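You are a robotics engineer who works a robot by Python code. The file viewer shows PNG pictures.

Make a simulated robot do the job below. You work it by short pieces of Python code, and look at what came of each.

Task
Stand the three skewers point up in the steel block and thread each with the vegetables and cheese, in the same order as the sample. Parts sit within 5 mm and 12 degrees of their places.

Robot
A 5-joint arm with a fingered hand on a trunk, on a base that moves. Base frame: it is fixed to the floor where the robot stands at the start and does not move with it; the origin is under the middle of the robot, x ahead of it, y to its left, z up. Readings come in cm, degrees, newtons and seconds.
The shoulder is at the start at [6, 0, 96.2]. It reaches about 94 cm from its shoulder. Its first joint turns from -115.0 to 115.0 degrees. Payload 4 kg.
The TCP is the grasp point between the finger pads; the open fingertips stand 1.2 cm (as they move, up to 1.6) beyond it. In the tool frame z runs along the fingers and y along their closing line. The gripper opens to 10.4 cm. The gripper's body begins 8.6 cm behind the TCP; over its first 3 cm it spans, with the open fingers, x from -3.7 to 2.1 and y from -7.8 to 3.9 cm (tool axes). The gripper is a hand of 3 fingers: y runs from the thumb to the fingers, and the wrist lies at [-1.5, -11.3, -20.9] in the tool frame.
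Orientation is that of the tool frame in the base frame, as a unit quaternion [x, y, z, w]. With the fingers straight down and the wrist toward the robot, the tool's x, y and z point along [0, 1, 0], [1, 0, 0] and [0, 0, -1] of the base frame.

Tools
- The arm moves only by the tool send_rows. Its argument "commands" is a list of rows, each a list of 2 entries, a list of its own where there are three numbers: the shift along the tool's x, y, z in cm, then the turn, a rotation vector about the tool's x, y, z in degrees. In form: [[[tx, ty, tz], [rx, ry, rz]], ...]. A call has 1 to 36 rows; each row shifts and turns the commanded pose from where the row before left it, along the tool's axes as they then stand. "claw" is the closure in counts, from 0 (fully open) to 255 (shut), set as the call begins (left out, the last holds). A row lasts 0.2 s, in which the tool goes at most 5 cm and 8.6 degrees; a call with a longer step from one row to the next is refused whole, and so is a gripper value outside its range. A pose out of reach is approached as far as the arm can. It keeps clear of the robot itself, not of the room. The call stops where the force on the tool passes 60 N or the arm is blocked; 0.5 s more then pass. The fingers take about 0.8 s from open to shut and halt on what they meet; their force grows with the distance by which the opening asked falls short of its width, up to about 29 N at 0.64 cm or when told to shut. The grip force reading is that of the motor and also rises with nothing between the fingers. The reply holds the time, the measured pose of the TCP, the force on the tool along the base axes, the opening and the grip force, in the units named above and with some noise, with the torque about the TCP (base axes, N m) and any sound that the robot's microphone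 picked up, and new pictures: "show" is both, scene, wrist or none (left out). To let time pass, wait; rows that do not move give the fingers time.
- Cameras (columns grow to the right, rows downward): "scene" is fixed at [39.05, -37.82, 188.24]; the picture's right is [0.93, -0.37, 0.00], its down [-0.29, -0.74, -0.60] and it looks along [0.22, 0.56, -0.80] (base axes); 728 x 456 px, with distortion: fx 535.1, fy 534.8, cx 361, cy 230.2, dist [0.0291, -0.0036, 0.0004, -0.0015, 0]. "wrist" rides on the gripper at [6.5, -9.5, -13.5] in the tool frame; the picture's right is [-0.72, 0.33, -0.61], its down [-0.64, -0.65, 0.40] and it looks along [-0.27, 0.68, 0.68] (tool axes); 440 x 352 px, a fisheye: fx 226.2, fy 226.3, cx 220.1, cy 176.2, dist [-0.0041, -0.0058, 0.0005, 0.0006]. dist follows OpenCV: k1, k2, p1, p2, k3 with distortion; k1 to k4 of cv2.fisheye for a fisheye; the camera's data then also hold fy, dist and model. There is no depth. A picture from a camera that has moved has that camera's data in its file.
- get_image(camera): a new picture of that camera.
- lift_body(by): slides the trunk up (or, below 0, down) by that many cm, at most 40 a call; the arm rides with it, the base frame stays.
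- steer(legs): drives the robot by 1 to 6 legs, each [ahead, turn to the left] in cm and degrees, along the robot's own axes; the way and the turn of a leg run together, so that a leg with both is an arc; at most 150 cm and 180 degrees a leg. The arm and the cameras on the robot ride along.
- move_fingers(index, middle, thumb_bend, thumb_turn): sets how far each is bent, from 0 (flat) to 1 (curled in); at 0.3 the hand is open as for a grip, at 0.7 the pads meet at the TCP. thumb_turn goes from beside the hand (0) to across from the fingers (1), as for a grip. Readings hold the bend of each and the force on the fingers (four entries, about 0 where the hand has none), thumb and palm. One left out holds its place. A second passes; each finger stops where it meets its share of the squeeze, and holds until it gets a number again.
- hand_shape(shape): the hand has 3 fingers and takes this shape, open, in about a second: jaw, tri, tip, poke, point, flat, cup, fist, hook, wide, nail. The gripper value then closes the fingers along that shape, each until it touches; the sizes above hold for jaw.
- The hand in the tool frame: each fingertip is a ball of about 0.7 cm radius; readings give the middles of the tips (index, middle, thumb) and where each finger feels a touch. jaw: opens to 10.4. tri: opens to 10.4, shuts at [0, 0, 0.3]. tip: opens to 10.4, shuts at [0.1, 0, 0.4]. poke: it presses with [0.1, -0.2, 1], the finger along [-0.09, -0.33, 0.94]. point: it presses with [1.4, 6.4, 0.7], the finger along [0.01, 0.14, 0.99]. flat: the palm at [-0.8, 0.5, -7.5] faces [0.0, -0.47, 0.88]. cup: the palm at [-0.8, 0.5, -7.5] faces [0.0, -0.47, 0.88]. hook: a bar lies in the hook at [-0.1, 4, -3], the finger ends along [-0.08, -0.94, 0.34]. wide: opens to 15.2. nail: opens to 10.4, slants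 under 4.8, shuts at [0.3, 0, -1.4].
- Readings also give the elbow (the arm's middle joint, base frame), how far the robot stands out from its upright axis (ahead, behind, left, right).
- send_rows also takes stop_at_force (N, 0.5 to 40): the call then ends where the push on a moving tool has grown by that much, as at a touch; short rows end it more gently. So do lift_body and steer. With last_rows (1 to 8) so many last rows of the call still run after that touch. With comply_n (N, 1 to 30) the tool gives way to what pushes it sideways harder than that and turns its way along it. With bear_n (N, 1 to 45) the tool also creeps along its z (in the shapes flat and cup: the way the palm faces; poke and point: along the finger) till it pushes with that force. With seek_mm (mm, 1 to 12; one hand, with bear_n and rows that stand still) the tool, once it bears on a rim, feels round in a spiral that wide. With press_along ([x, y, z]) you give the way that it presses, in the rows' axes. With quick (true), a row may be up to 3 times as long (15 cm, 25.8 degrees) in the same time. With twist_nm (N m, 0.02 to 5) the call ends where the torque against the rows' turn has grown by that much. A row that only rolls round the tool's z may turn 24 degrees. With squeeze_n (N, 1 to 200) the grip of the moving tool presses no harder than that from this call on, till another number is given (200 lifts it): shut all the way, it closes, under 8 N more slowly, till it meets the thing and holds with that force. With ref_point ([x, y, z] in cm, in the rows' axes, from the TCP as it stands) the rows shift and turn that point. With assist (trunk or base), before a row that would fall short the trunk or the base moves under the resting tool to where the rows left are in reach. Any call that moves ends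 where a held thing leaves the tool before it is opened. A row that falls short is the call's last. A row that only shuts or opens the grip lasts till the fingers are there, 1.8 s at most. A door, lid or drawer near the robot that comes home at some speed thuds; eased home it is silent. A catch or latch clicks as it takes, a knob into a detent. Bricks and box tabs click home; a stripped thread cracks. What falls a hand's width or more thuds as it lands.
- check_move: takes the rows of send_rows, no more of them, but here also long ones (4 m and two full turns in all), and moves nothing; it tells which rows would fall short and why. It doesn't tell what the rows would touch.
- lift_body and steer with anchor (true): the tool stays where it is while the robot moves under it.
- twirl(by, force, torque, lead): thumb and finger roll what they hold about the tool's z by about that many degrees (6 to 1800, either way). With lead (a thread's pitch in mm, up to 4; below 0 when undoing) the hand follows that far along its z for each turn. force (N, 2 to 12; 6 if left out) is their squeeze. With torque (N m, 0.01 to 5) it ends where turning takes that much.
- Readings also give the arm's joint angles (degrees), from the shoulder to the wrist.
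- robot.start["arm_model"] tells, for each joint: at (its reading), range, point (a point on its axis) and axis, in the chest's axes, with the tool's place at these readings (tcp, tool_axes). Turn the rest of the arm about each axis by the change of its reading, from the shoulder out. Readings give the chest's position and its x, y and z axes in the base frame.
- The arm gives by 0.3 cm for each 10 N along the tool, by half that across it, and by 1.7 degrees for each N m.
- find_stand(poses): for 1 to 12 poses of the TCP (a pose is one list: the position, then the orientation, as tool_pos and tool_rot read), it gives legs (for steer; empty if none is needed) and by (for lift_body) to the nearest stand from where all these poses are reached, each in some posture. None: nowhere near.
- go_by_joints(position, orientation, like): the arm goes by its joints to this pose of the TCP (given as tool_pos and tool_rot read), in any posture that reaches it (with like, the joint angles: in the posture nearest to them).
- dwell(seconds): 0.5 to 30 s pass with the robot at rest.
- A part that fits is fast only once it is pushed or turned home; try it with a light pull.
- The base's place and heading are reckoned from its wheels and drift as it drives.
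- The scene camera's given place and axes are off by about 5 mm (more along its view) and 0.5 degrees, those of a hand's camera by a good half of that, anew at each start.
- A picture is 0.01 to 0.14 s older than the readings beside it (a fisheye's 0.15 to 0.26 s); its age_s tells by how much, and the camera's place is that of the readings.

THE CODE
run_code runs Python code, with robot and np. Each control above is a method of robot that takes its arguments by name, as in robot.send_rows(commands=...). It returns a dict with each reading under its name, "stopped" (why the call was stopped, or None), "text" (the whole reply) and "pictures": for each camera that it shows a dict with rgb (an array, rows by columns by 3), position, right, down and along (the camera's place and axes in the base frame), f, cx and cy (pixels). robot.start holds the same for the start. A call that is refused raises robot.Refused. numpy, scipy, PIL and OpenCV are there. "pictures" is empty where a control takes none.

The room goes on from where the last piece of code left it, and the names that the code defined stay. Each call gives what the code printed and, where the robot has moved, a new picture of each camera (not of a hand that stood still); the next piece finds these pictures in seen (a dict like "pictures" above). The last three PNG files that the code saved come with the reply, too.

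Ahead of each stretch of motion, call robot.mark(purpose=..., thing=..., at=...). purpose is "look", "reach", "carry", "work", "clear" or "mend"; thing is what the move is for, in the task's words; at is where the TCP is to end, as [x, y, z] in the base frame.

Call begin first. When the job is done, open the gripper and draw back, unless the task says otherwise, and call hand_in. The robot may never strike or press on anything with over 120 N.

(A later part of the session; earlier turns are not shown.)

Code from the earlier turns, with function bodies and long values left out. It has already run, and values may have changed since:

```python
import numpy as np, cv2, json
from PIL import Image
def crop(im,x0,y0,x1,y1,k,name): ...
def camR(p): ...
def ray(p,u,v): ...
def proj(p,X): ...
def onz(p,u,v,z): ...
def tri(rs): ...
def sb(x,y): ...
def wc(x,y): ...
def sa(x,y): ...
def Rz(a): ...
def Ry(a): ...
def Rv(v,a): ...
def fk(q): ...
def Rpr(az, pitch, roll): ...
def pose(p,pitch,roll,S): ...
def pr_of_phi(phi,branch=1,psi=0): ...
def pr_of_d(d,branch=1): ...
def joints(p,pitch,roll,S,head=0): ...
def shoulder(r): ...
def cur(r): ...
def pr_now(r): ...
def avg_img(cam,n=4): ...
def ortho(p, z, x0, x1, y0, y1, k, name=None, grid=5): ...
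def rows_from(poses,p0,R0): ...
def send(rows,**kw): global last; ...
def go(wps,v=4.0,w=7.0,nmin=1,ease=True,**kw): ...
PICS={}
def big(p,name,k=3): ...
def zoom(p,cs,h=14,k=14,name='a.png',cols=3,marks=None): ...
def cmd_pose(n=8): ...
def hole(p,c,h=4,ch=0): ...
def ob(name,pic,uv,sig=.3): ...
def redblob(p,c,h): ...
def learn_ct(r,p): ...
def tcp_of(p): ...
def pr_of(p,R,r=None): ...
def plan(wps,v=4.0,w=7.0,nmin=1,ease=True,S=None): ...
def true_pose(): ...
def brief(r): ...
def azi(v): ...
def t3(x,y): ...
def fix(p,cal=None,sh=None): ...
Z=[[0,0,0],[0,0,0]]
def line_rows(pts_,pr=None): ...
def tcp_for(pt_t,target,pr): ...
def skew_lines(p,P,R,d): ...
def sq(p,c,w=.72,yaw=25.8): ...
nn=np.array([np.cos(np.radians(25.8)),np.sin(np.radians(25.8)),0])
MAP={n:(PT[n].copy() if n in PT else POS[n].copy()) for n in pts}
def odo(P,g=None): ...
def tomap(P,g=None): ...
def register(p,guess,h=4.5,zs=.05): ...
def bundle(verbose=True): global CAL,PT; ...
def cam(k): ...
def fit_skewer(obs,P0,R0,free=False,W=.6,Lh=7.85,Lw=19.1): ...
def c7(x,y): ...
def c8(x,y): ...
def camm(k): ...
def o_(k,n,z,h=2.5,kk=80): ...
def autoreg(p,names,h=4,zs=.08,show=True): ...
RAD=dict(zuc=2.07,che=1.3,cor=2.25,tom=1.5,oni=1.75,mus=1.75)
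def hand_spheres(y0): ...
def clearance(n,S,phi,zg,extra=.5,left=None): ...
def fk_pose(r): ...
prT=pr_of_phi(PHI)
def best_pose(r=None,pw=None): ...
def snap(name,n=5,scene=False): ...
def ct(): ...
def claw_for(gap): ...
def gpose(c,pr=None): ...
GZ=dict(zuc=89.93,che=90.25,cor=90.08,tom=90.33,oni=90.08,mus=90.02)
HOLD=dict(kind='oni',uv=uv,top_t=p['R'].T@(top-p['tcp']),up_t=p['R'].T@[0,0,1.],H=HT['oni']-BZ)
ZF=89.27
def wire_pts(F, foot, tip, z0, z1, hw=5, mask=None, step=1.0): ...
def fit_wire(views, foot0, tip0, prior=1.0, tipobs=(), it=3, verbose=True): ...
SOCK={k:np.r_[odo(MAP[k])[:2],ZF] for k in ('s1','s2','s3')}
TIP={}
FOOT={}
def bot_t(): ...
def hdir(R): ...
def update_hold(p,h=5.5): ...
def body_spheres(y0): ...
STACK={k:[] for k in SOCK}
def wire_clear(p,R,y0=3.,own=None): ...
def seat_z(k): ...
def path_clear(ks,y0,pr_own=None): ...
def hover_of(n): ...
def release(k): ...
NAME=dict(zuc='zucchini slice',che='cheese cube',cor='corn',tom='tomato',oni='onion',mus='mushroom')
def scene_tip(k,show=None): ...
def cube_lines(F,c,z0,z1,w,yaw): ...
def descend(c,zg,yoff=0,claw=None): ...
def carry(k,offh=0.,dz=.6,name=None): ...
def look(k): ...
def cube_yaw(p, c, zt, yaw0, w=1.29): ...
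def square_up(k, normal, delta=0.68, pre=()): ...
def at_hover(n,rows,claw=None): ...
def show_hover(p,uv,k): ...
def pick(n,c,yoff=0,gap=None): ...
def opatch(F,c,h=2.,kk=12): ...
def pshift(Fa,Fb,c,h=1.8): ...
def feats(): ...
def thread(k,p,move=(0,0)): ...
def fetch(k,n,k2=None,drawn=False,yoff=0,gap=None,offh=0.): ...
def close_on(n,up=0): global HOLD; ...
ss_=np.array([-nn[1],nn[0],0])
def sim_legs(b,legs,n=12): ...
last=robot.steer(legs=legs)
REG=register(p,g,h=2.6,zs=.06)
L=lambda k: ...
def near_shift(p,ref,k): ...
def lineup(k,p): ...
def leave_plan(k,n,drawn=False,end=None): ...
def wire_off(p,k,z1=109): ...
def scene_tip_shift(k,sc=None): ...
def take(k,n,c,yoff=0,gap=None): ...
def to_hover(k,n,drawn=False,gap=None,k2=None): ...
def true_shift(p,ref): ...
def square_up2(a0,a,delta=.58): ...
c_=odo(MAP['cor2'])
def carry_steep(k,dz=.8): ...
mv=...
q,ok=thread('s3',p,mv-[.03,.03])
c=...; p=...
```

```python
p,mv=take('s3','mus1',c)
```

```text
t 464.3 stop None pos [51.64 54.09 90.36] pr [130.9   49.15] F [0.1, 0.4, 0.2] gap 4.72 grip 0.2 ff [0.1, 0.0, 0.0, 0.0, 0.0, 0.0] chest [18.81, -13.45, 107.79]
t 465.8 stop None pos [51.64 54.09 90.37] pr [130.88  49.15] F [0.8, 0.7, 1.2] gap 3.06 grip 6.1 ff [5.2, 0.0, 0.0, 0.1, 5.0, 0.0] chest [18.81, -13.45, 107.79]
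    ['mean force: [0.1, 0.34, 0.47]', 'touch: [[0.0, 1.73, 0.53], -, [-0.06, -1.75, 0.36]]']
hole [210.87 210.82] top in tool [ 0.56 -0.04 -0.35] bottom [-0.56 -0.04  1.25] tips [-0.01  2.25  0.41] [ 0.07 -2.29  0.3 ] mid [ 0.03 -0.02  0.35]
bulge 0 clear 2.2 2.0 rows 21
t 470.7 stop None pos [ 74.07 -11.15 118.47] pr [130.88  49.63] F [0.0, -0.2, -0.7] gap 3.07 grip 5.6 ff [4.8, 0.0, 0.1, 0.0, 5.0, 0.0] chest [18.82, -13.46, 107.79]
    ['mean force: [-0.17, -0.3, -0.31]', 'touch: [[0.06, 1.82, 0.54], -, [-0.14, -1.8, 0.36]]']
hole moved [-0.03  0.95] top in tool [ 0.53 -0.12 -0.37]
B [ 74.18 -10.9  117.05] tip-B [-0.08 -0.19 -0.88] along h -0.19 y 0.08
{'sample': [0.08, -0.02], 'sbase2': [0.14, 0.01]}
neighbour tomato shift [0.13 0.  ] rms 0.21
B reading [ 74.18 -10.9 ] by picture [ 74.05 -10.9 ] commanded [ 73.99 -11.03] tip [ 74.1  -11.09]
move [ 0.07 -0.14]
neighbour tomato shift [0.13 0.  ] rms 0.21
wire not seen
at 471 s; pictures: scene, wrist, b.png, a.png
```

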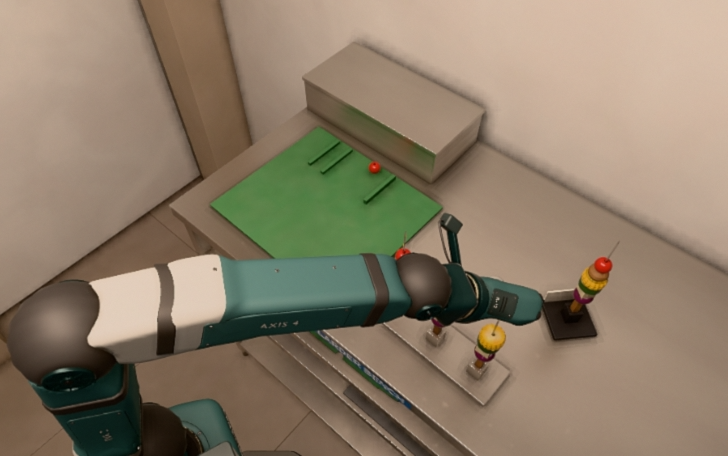

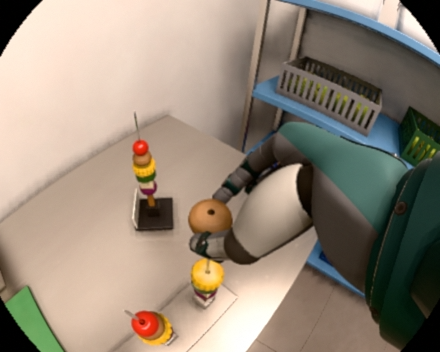

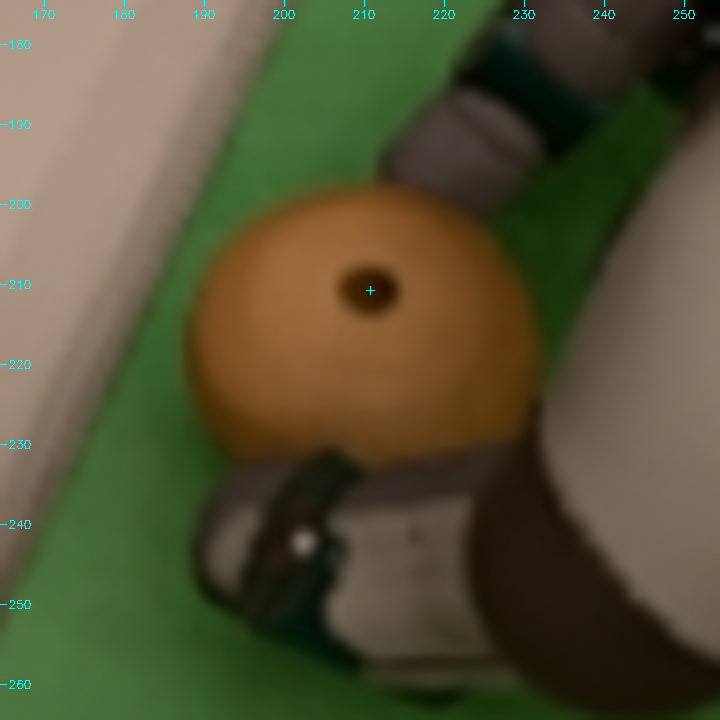

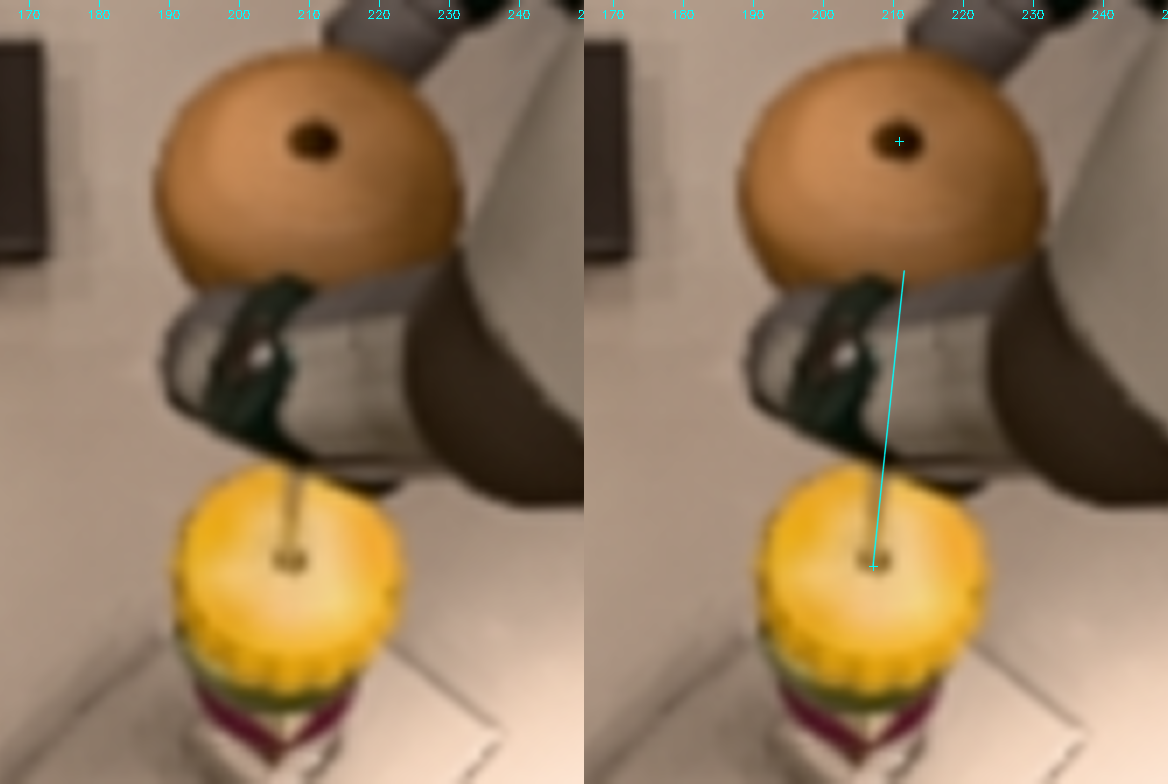

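```python
q,ok=thread('s3',p,mv);print(ok)
nO=Rz(REG[3])@nn;n0=odo([0,0,0])@nO
def boxline(F,n,z): 
    s=np.linspace(-3,40,30);return proj(F,np.array([odo(nn*n+ss_*t+[0,0,z]) for t in s]))
tiles=[]
for nm in ('h_cor1','h_oni2'):
    P_=PICS[nm];F_=fix(P_);tiles.append(zoom(P_,[(200,135)],h=78,k=5,name=None,cols=1,marks=[boxline(F_,94,88.6),boxline(F_,94,98.8),boxline(F_,93.5,98.8)]))
Image.fromarray(np.hstack(tiles)).save('a.png')
for ex in (.5,.35): print(clearance('tom1',tomap(shoulder(last)),-35,GZ['tom'],ex,left=['tom1']))
```

```text
t 477.5 stop stopped in row 20: the force on the tool changed by as much as was asked; the commanded pose now lies on the row's line, as far along as the tool got pos [ 73.94 -11.27 106.61] pr [130.93  49.56] F [0.2, -0.4, 1.1] gap 3.0 grip 6.1 ff [5.1, 0.0, 0.0, 0.1, 5.1, 0.1] chest [18.81, -13.46, 107.79]
    ['touch: [[-0.01, 1.85, 0.57], -, [-0.1, -1.67, 0.44]]', "stopped in row 20: the force on the tool changed by as much as was asked; the commanded pose now lies on the row's line, as far along as the tool got"]
B [ 74.04 -11.17 105.21] seat 105.39 [0.02, -0.01, -0.01]
True
yaz 3 reach 61.6 box 0.61 rib2 1.90
yaz 3 reach 61.6 box 0.75 rib2 1.90
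at 478 s; pictures: scene, wrist, b.png, a.png
```

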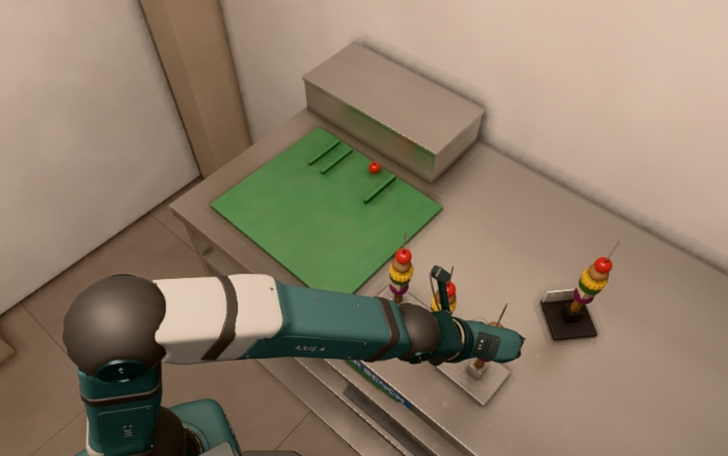

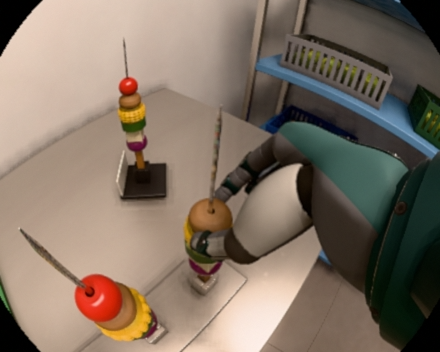

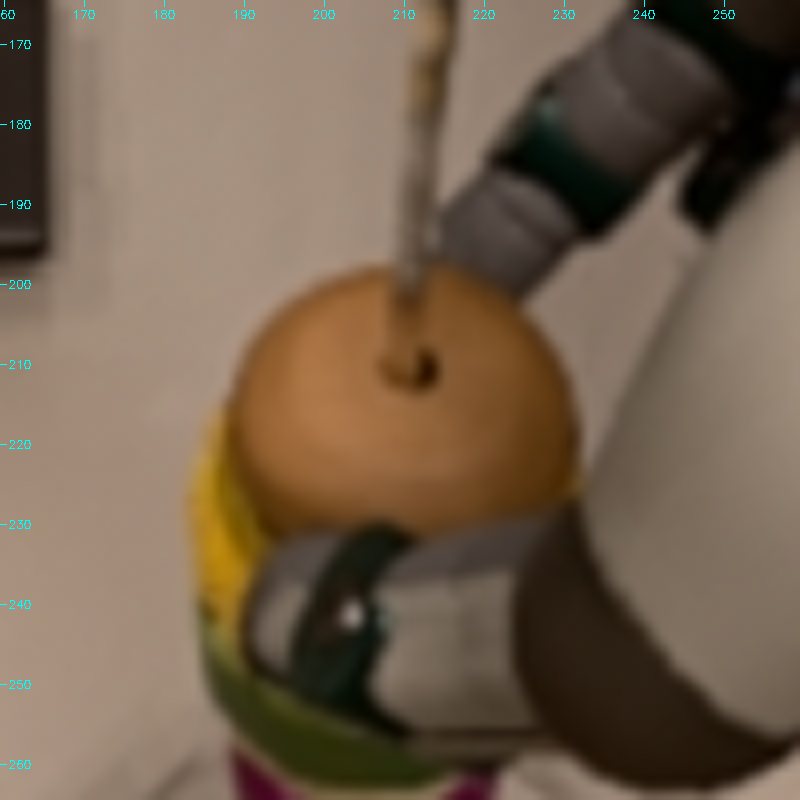

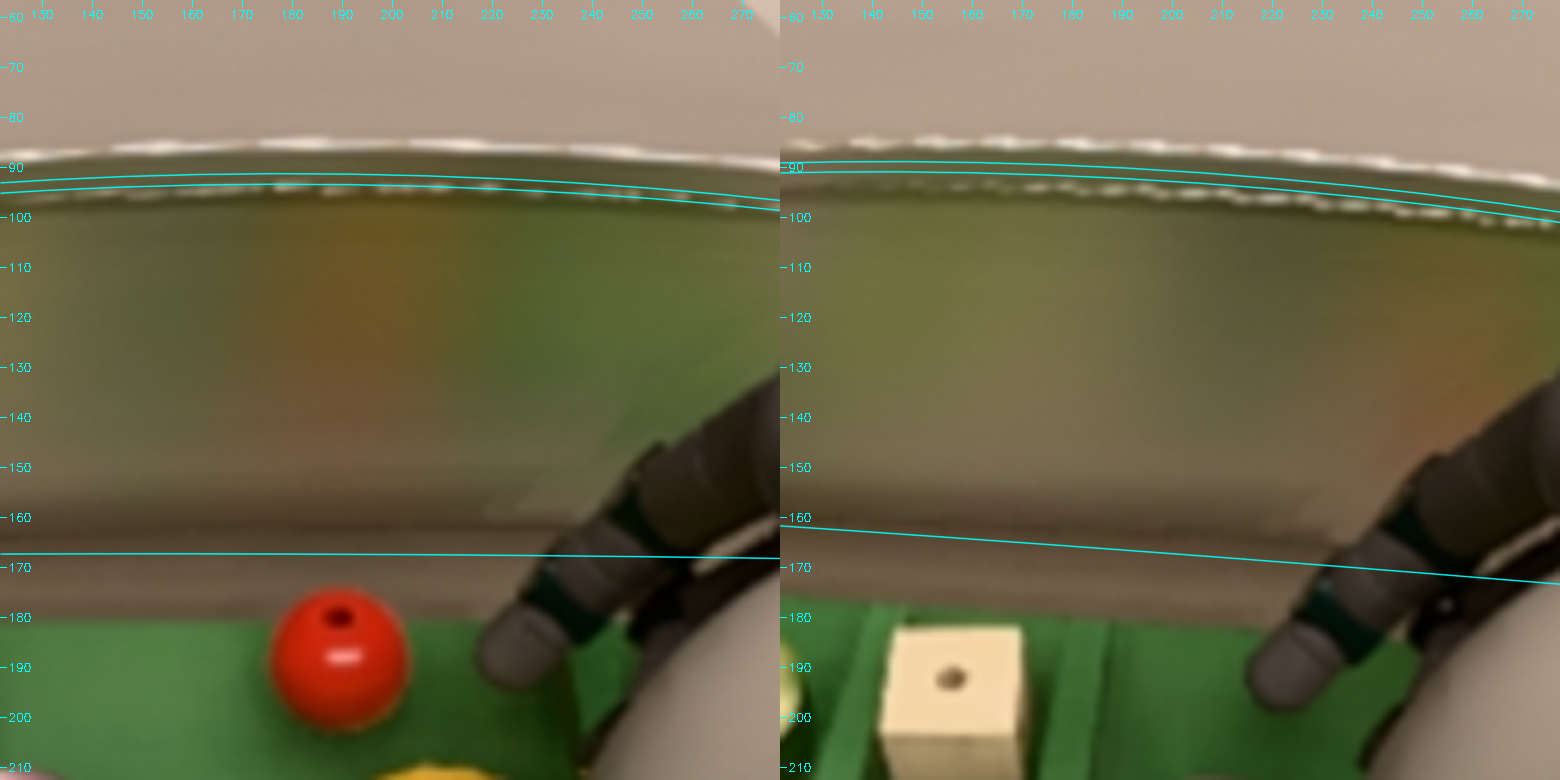

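```python
STACK['s3'].append('mus');pb,Rb=best_pose()
robot.mark(purpose='clear',thing=NAME['mus'],at=(pb+[0,0,10]).round(1).tolist())
send([Z],claw=claw_for(4.4))
print(last['fingertips'])
p,c=to_hover('s3','tom1',drawn=True,gap=3.9)
```

```text
t 478.8 stop None pos [ 73.95 -11.27 106.58] pr [130.96  49.57] F [0.7, -0.8, 0.4] gap 4.51 grip 0.0 ff [0.0, 0.0, 0.0, 0.0, 0.0, 0.0] chest [18.81, -13.46, 107.79]
    ['mean force: [0.25, -0.27, 0.33]']
[[-0.05, 3.01, 0.39], [-0.86, -0.48, -4.83], [-0.05, -3.13, 0.37]]
(120.6, 5, 3.0) clear [0.7 1.9 1.9 1.9 2.1 2. ] [3.  3.3 1.9] rows 21 every row is in reach
t 483.5 stop None pos [77.16 44.41 93.26] pr [130.92  49.55] F [0.7, -0.3, -0.6] gap 4.51 grip 0.0 ff [0.0, 0.0, 0.0, 0.0, 0.0, 0.0] chest [18.81, -13.46, 107.79]
    ['mean force: [0.39, 0.17, -0.17]']
hole [209.94 224.83] [77.26 44.59 91.62] map [77.17 44.54 91.64]
scene wire offsets px: n 19 upper -0.5 lower -0.33
tip shift px [-0.08  0.11] cm [-0.02 -0.01] rms 0.07
yaz 3 reach 61.6 box 0.61 rib2 1.90
at 484 s; pictures: scene, wrist, a.png
```

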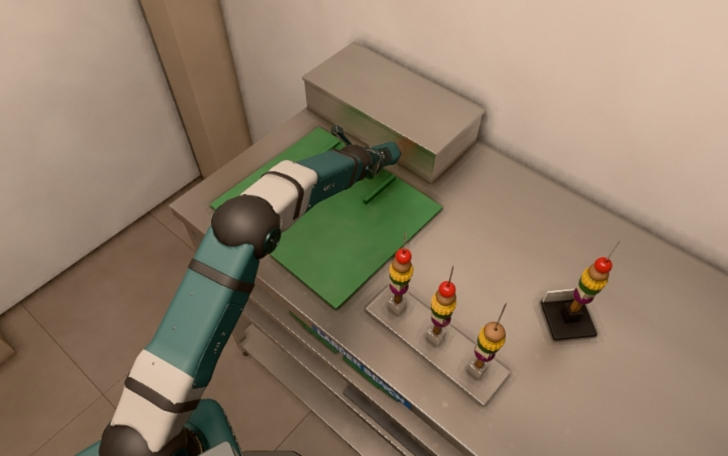

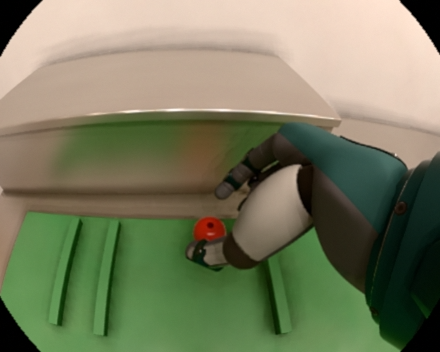

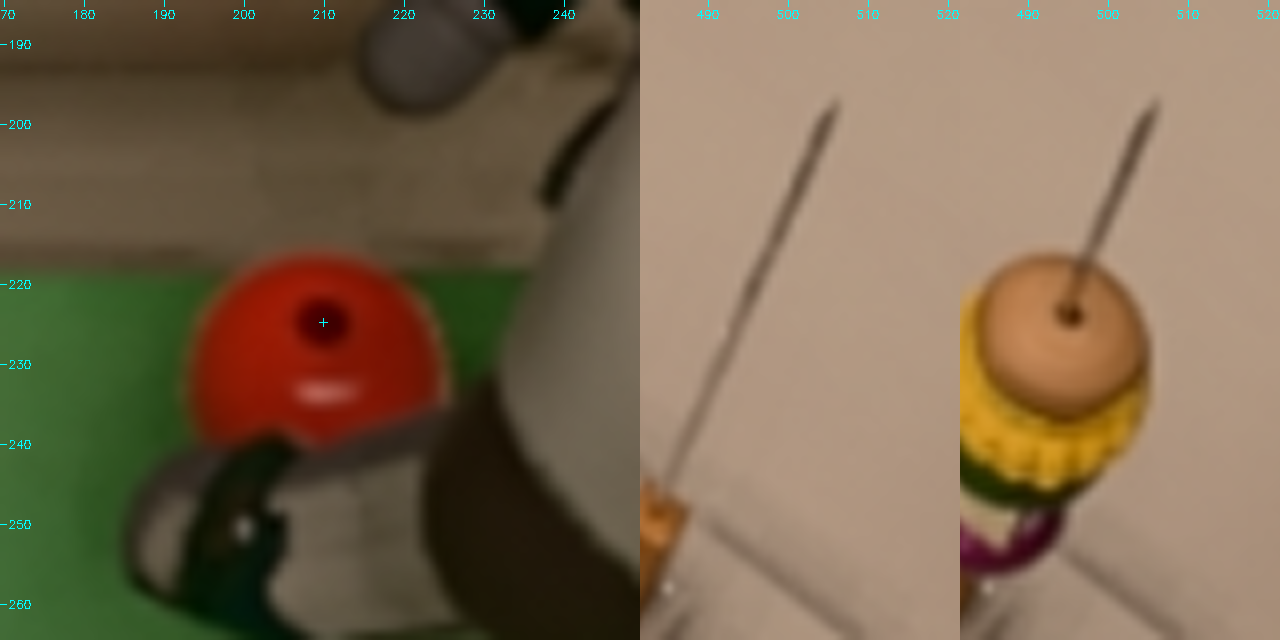

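```python
p,mv=take('s3','tom1',c,gap=3.9)
```

```text
t 485.3 stop None pos [77.21 44.53 90.64] pr [130.97  49.57] F [0.6, 0.3, 1.0] gap 4.23 grip 0.0 ff [0.0, 0.0, 0.0, 0.1, 0.0, 0.0] chest [18.82, -13.45, 107.79]
t 486.6 stop None pos [77.22 44.53 90.62] pr [130.98  49.57] F [-0.1, 0.5, -0.9] gap 2.78 grip 5.8 ff [3.3, 0.0, 0.0, 0.0, 3.2, 0.0] chest [18.82, -13.45, 107.79]
    ['mean force: [0.26, 0.07, -0.18]', 'touch: [[0.09, 1.34, 0.37], -, [0.12, -1.45, 0.37]]']
hole [212.59 208.89] top in tool [ 0.71 -0.15 -0.84] bottom [-0.8  -0.14  1.31] tips [0.06 1.92 0.38] [-0.03 -2.17  0.33] mid [ 0.01 -0.12  0.35]
bulge 0 clear 2.9 2.7 rows 18
t 490.8 stop None pos [ 74.04 -11.31 118.73] pr [130.96  49.17] F [-0.2, -1.0, -0.2] gap 2.41 grip 6.6 ff [5.3, 0.0, 0.0, 0.1, 5.3, 0.0] chest [18.81, -13.45, 107.79]
    ['mean force: [0.1, -0.22, -0.47]', 'touch: [[-0.05, 1.33, 0.31], -, [-0.05, -1.51, 0.39]]']
hole moved [-0.23  0.26] top in tool [ 0.71 -0.18 -0.83]
B [ 74.14 -11.11 117.12] tip-B [-0.04  0.02 -0.95] along h -0.01 y -0.04
{'sample': [-0.08, -0.13], 'sbase2': [0.1, -0.17]}
neighbour tomato shift [ 0.02 -0.18] rms 0.24
B reading [ 74.14 -11.11] by picture [ 74.12 -10.93] commanded [ 74.09 -11.03] tip [ 74.1  -11.09]
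move [-0.01 -0.13]
neighbour tomato shift [ 0.02 -0.18] rms 0.24
wrist wire offset px (+ = left of the line?) -0.37 n 7 z 108.1 110.0 u seen-pred -0.37
at 491 s; pictures: scene, wrist, b.png, a.png
```

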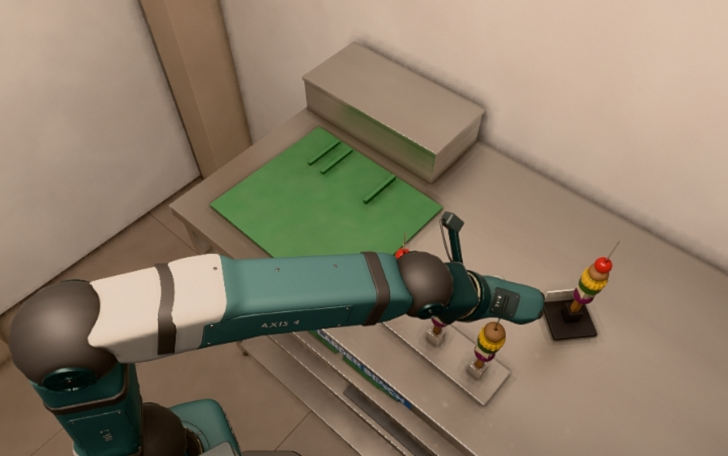

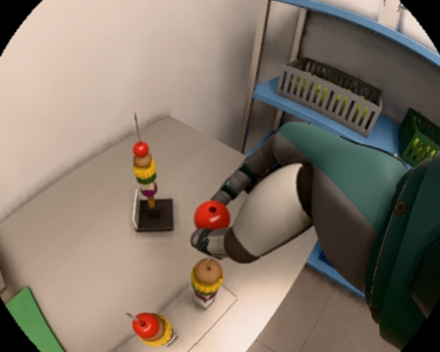

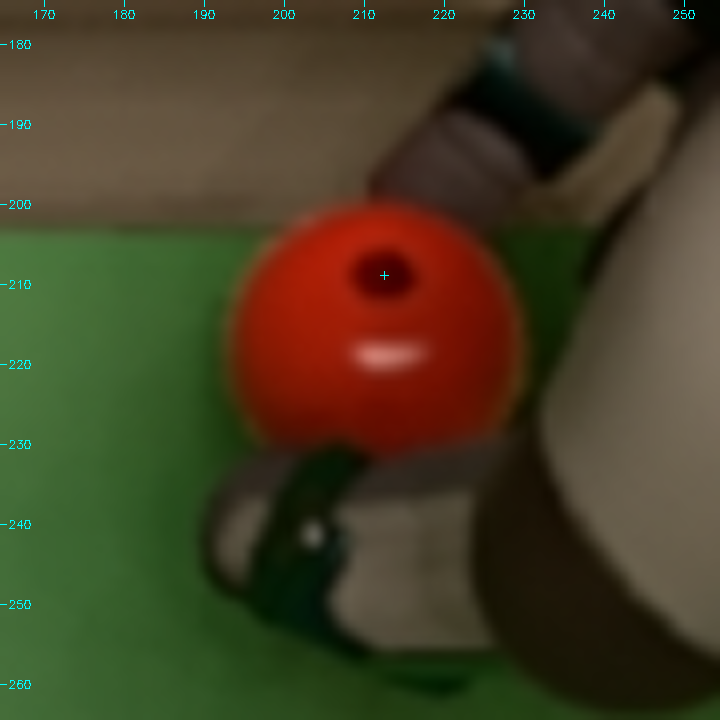

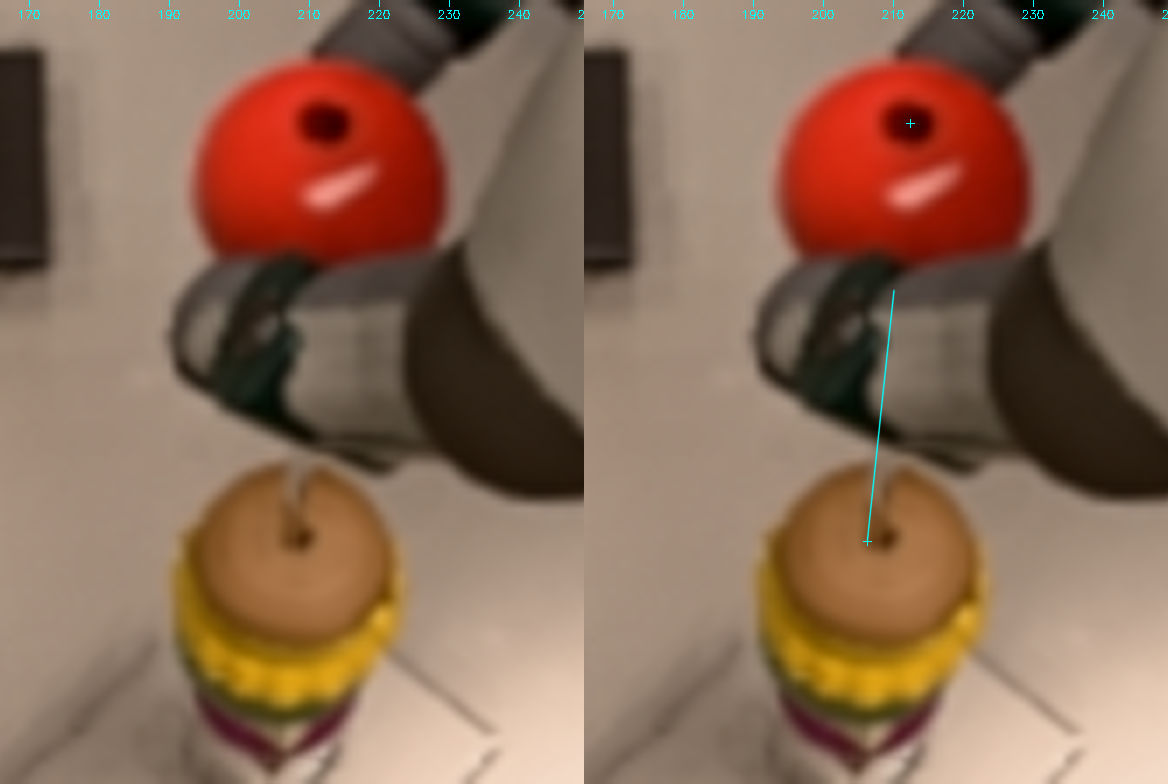

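```python
q,ok=thread('s3',p,mv+[0,.01]);print(ok)
```

```text
t 496.9 stop stopped in row 20: the force on the tool changed by as much as was asked; the commanded pose now lies on the row's line, as far along as the tool got pos [ 74.05 -11.25 108.88] pr [130.85  49.37] F [0.3, 0.5, 2.0] gap 2.42 grip 5.3 ff [5.5, 0.0, 0.0, 0.0, 5.7, 0.1] chest [18.8, -13.46, 107.79]
    ['touch: [[-0.01, 1.29, 0.3], -, [0.11, -1.5, 0.28]]', "stopped in row 20: the force on the tool changed by as much as was asked; the commanded pose now lies on the row's line, as far along as the tool got"]
B [ 74.09 -11.06 107.16] seat 107.34 [0.04, 0.0, 0.01]
True
at 497 s; pictures: scene, wrist, b.png
```

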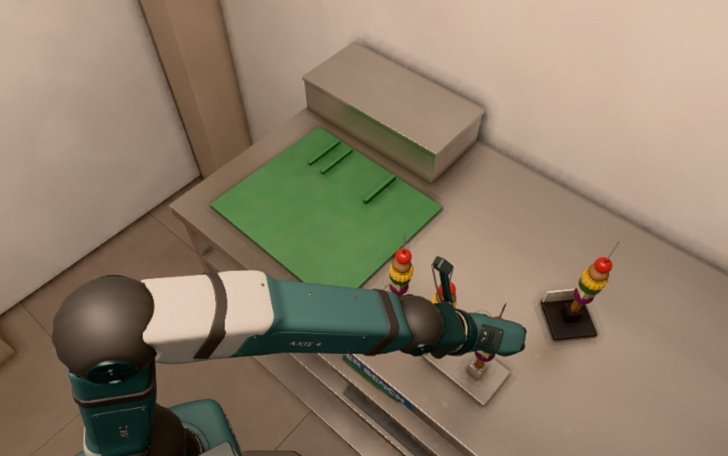

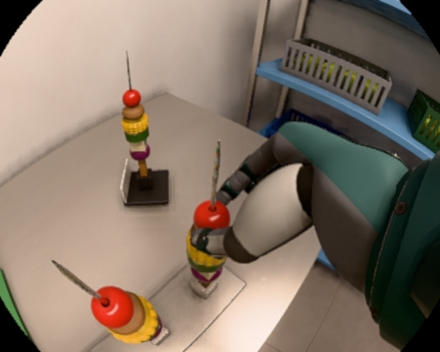

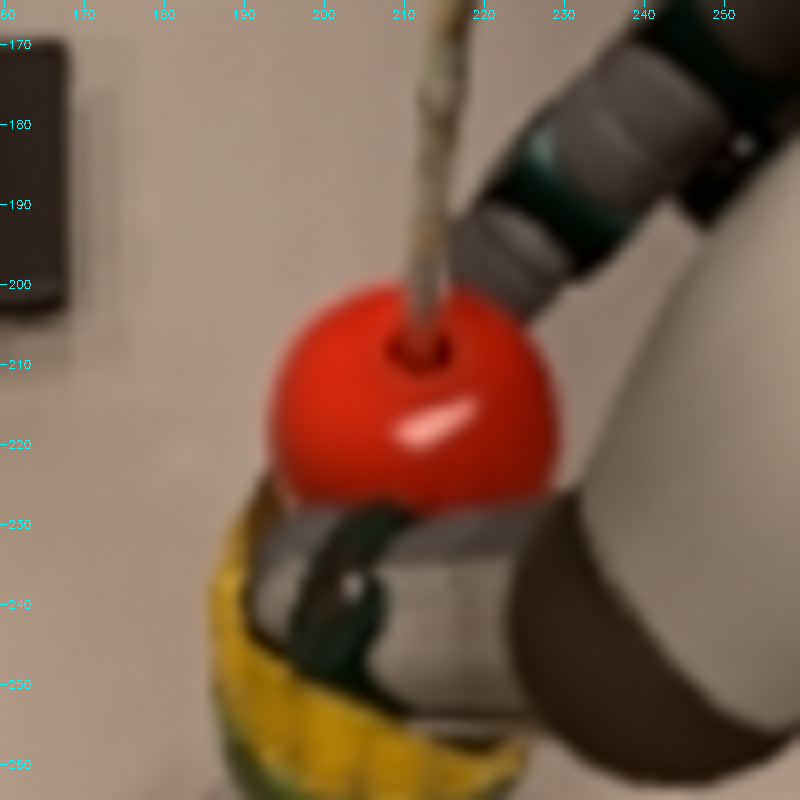

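```python
STACK['s3'].append('tom');pb,Rb=best_pose();hv=hdir(Rb);end=np.array([60.,-13.8,106.])
rows,ks=plan([(pb-2.5*hv+[0,0,.5],*prT),(pb-5*hv+[-2,.8,.3],*prT),(end,*prT)],v=3.)
for y0 in (3.6,5.9): print(y0,path_clear(ks,y0).min(0),wire_clear(pb,Rb,y0,'s3'))
chk=robot.check_move(commands=rows)['text'];print(chk.split('\n')[0],ks[:,:3].round(1).tolist())
clr=path_clear(ks,5.9)
assert 'every row' in chk and clr[:,:2].min()>1.
robot.mark(purpose='clear',thing=NAME['tom'],at=end.tolist())
send([Z],claw=claw_for(6.0))
send(rows+[Z,Z],claw=0)
p=snap('final',10,scene=True)
sc=PICS['final_s']
Image.fromarray(cv2.resize(sc['rgb'][220:410,355:640],None,fx=5,fy=5,interpolation=cv2.INTER_CUBIC)).save('a.png')
Image.fromarray(cv2.resize(p['rgb'],None,fx=3,fy=3,interpolation=cv2.INTER_CUBIC)).save('b.png')
```

```text
3.6 [13.9  4.4  0.5] {'s1': 12.8, 's2': 3.3, 's3': 2.1}
5.9 [12.   3.   1.6] {'s1': 11.1, 's2': 1.8, 's3': 2.1}
every row is in reach [[73.2, -12.4, 109.1], [70.8, -13.7, 109.1], [68.0, -14.0, 108.9], [65.3, -14.0, 108.3], [62.7, -13.9, 107.4], [60.9, -13.9, 106.5], [60.0, -13.8, 106.0]]
t 498.4 stop None pos [ 74.06 -11.25 108.87] pr [130.84  49.36] F [0.1, 0.2, 0.3] gap 6.12 grip 0.0 ff [0.0, 0.0, 0.0, 0.0, 0.0, 0.0] chest [18.81, -13.46, 107.79]
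    ['mean force: [0.08, -0.02, 0.36]']
t 500.5 stop None pos [ 60.02 -13.71 105.91] pr [130.82  49.46] F [-0.3, 0.4, 0.1] gap 9.74 grip 0.1 ff [0.0, 0.1, 0.0, 0.0, 0.0, 0.0] chest [18.8, -13.46, 107.79]
    ['mean force: [-0.46, -0.23, 0.24]']
at 502 s; pictures: scene, wrist, a.png, b.png
```

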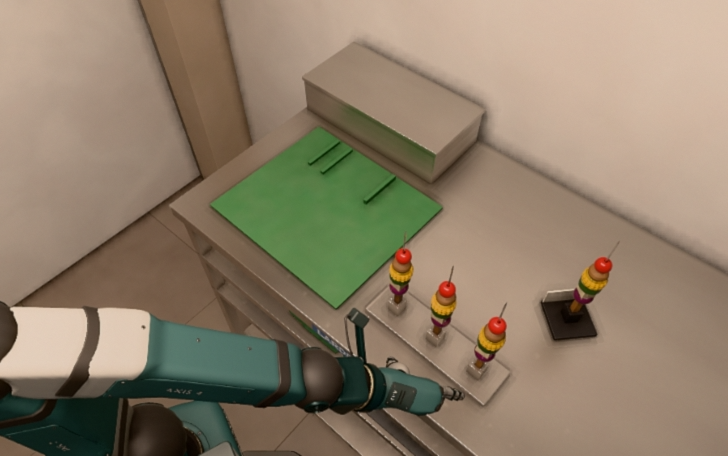

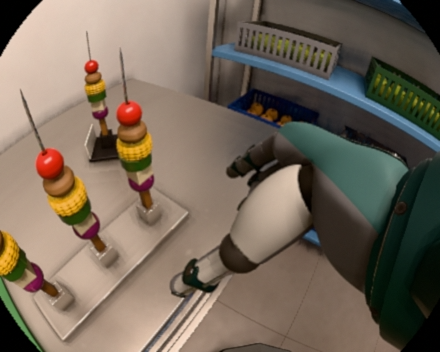

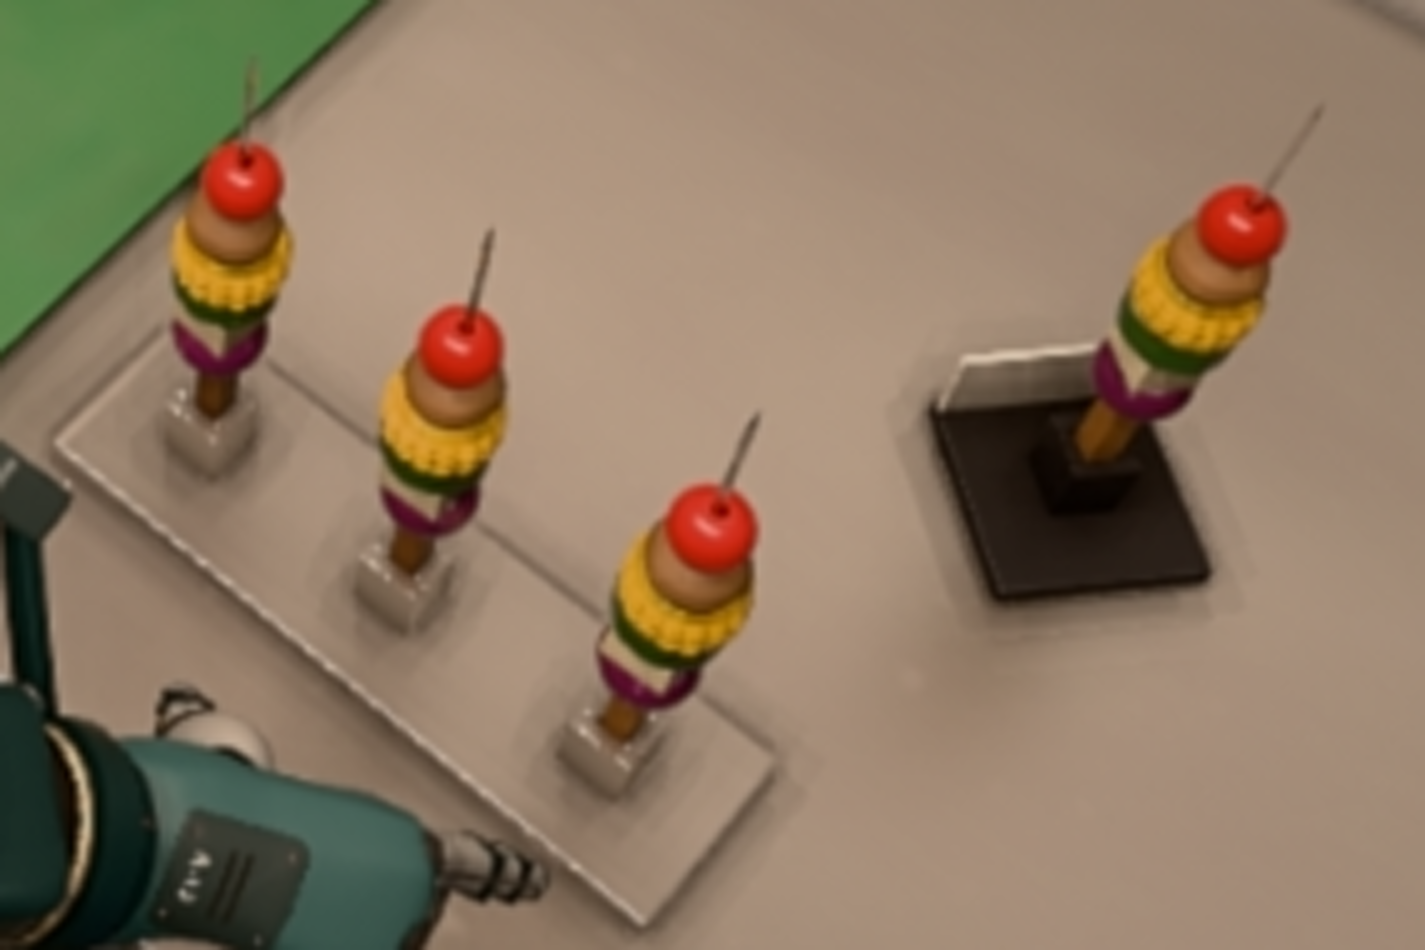

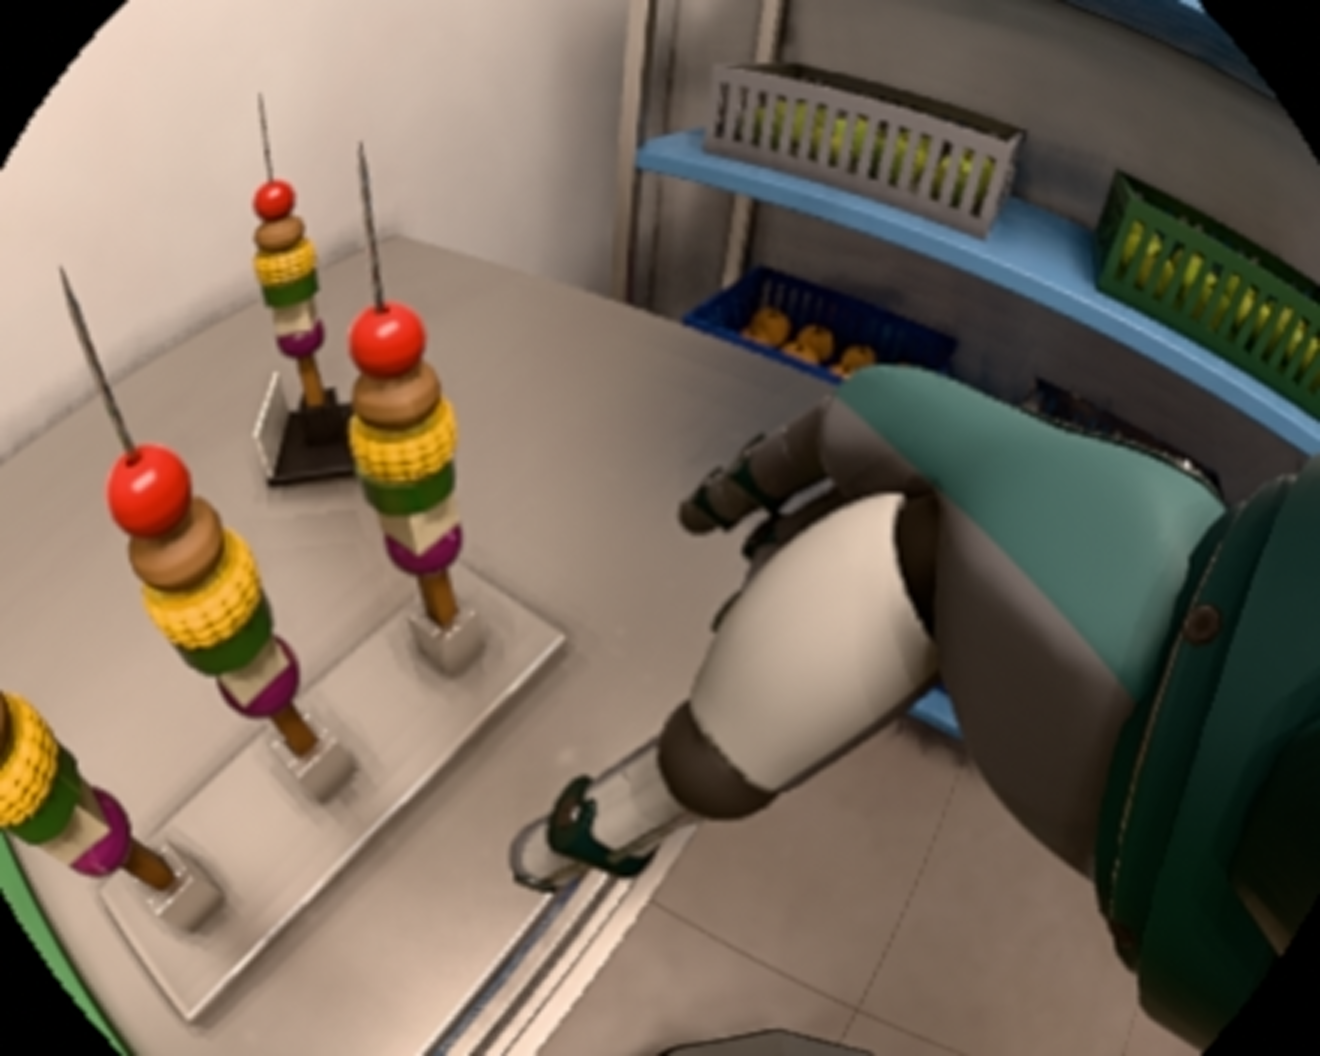

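```python
F=fix(p); FS=cam(sc)
for k,uw in (('s2',(20.5,89)),('s3',(120,47.3))):
    us=proj(FS,TIP[k]);print(k,'tip predicted in wrist',proj(F,TIP[k]).round(1),'seen',uw)
for k in TIP:
    u=hole(sc,proj(FS,np.r_[TIP[k][:2],109.6]),2.6);P_=onz(FS,*u,109.6);print(k,'tomato hole (if 109.6 high)',P_[:2].round(2),'socket',SOCK[k][:2].round(2),'off %.2f'%np.linalg.norm(P_[:2]-SOCK[k][:2]))
print('hand clearance',wire_clear(p['tcp'],p['R'],5.9))
s0=robot.start['pictures']['scene']['rgb'];s1_=sc['rgb']
Image.fromarray(np.vstack([cv2.resize(x[30:420,160:660],None,fx=1.8,fy=1.8,interpolation=cv2.INTER_CUBIC) for x in (s0,s1_)])).save('a.png')
for nm,(x0,y0,x1,y1) in {'sample':(535,250,625,345),'board left corner':(200,190,235,222),'board front corner':(320,290,345,312),'board right corner':(425,198,450,222),'block right end':(490,362,518,392)}.items():
    a=cv2.cvtColor(s0[y0:y1,x0:x1],cv2.COLOR_RGB2GRAY).astype(np.float32);b=cv2.cvtColor(s1_[y0:y1,x0:x1],cv2.COLOR_RGB2GRAY).astype(np.float32)
    print(nm,np.round(cv2.phaseCorrelate(a,b,cv2.createHanningWindow(a.shape[::-1],cv2.CV_32F))[0],2))
```

```text
s2 tip predicted in wrist [20.8 87.2] seen (20.5, 89)
s3 tip predicted in wrist [121.1  45.6] seen (120, 47.3)
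s1 tomato hole (if 109.6 high) [66.02  7.19] socket [65.76  7.1 ] off 0.27
s2 tomato hole (if 109.6 high) [69.98 -1.81] socket [69.91 -1.97] off 0.17
s3 tomato hole (if 109.6 high) [ 74.28 -11.13] socket [ 74.01 -11.07] off 0.28
hand clearance {'s1': 15.7, 's2': 12.2, 's3': 9.4}
sample [-0.06 -0.03]
board left corner [-0.2  0. ]
board front corner [0.7  0.21]
board right corner [ 0.43 -0.21]
block right end [0.01 0.08]
at 502 s; pictures: a.png
```

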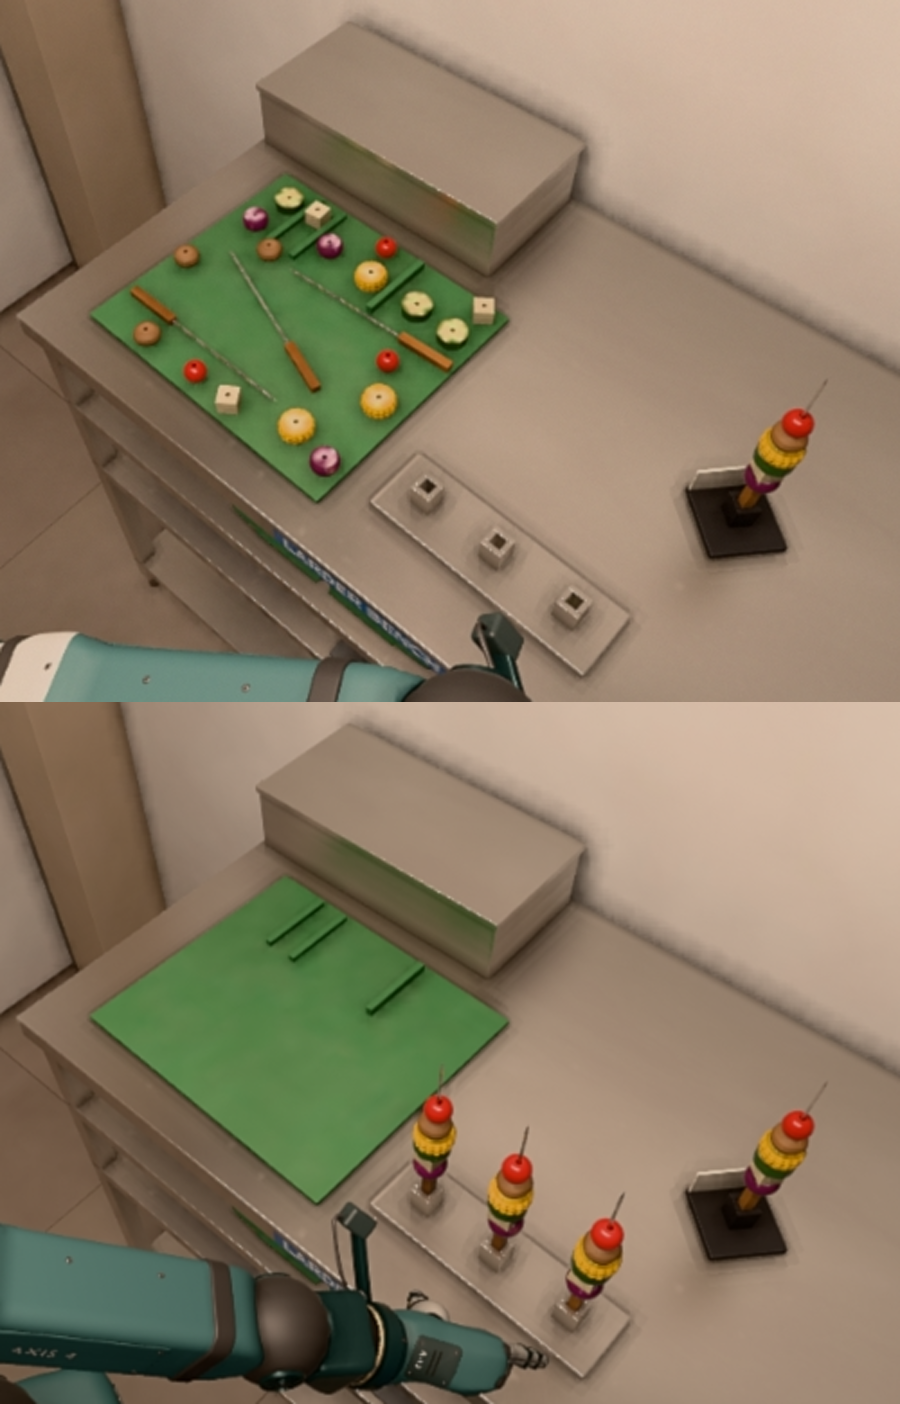

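Request:
hand_in()

```text
Handed in.
```

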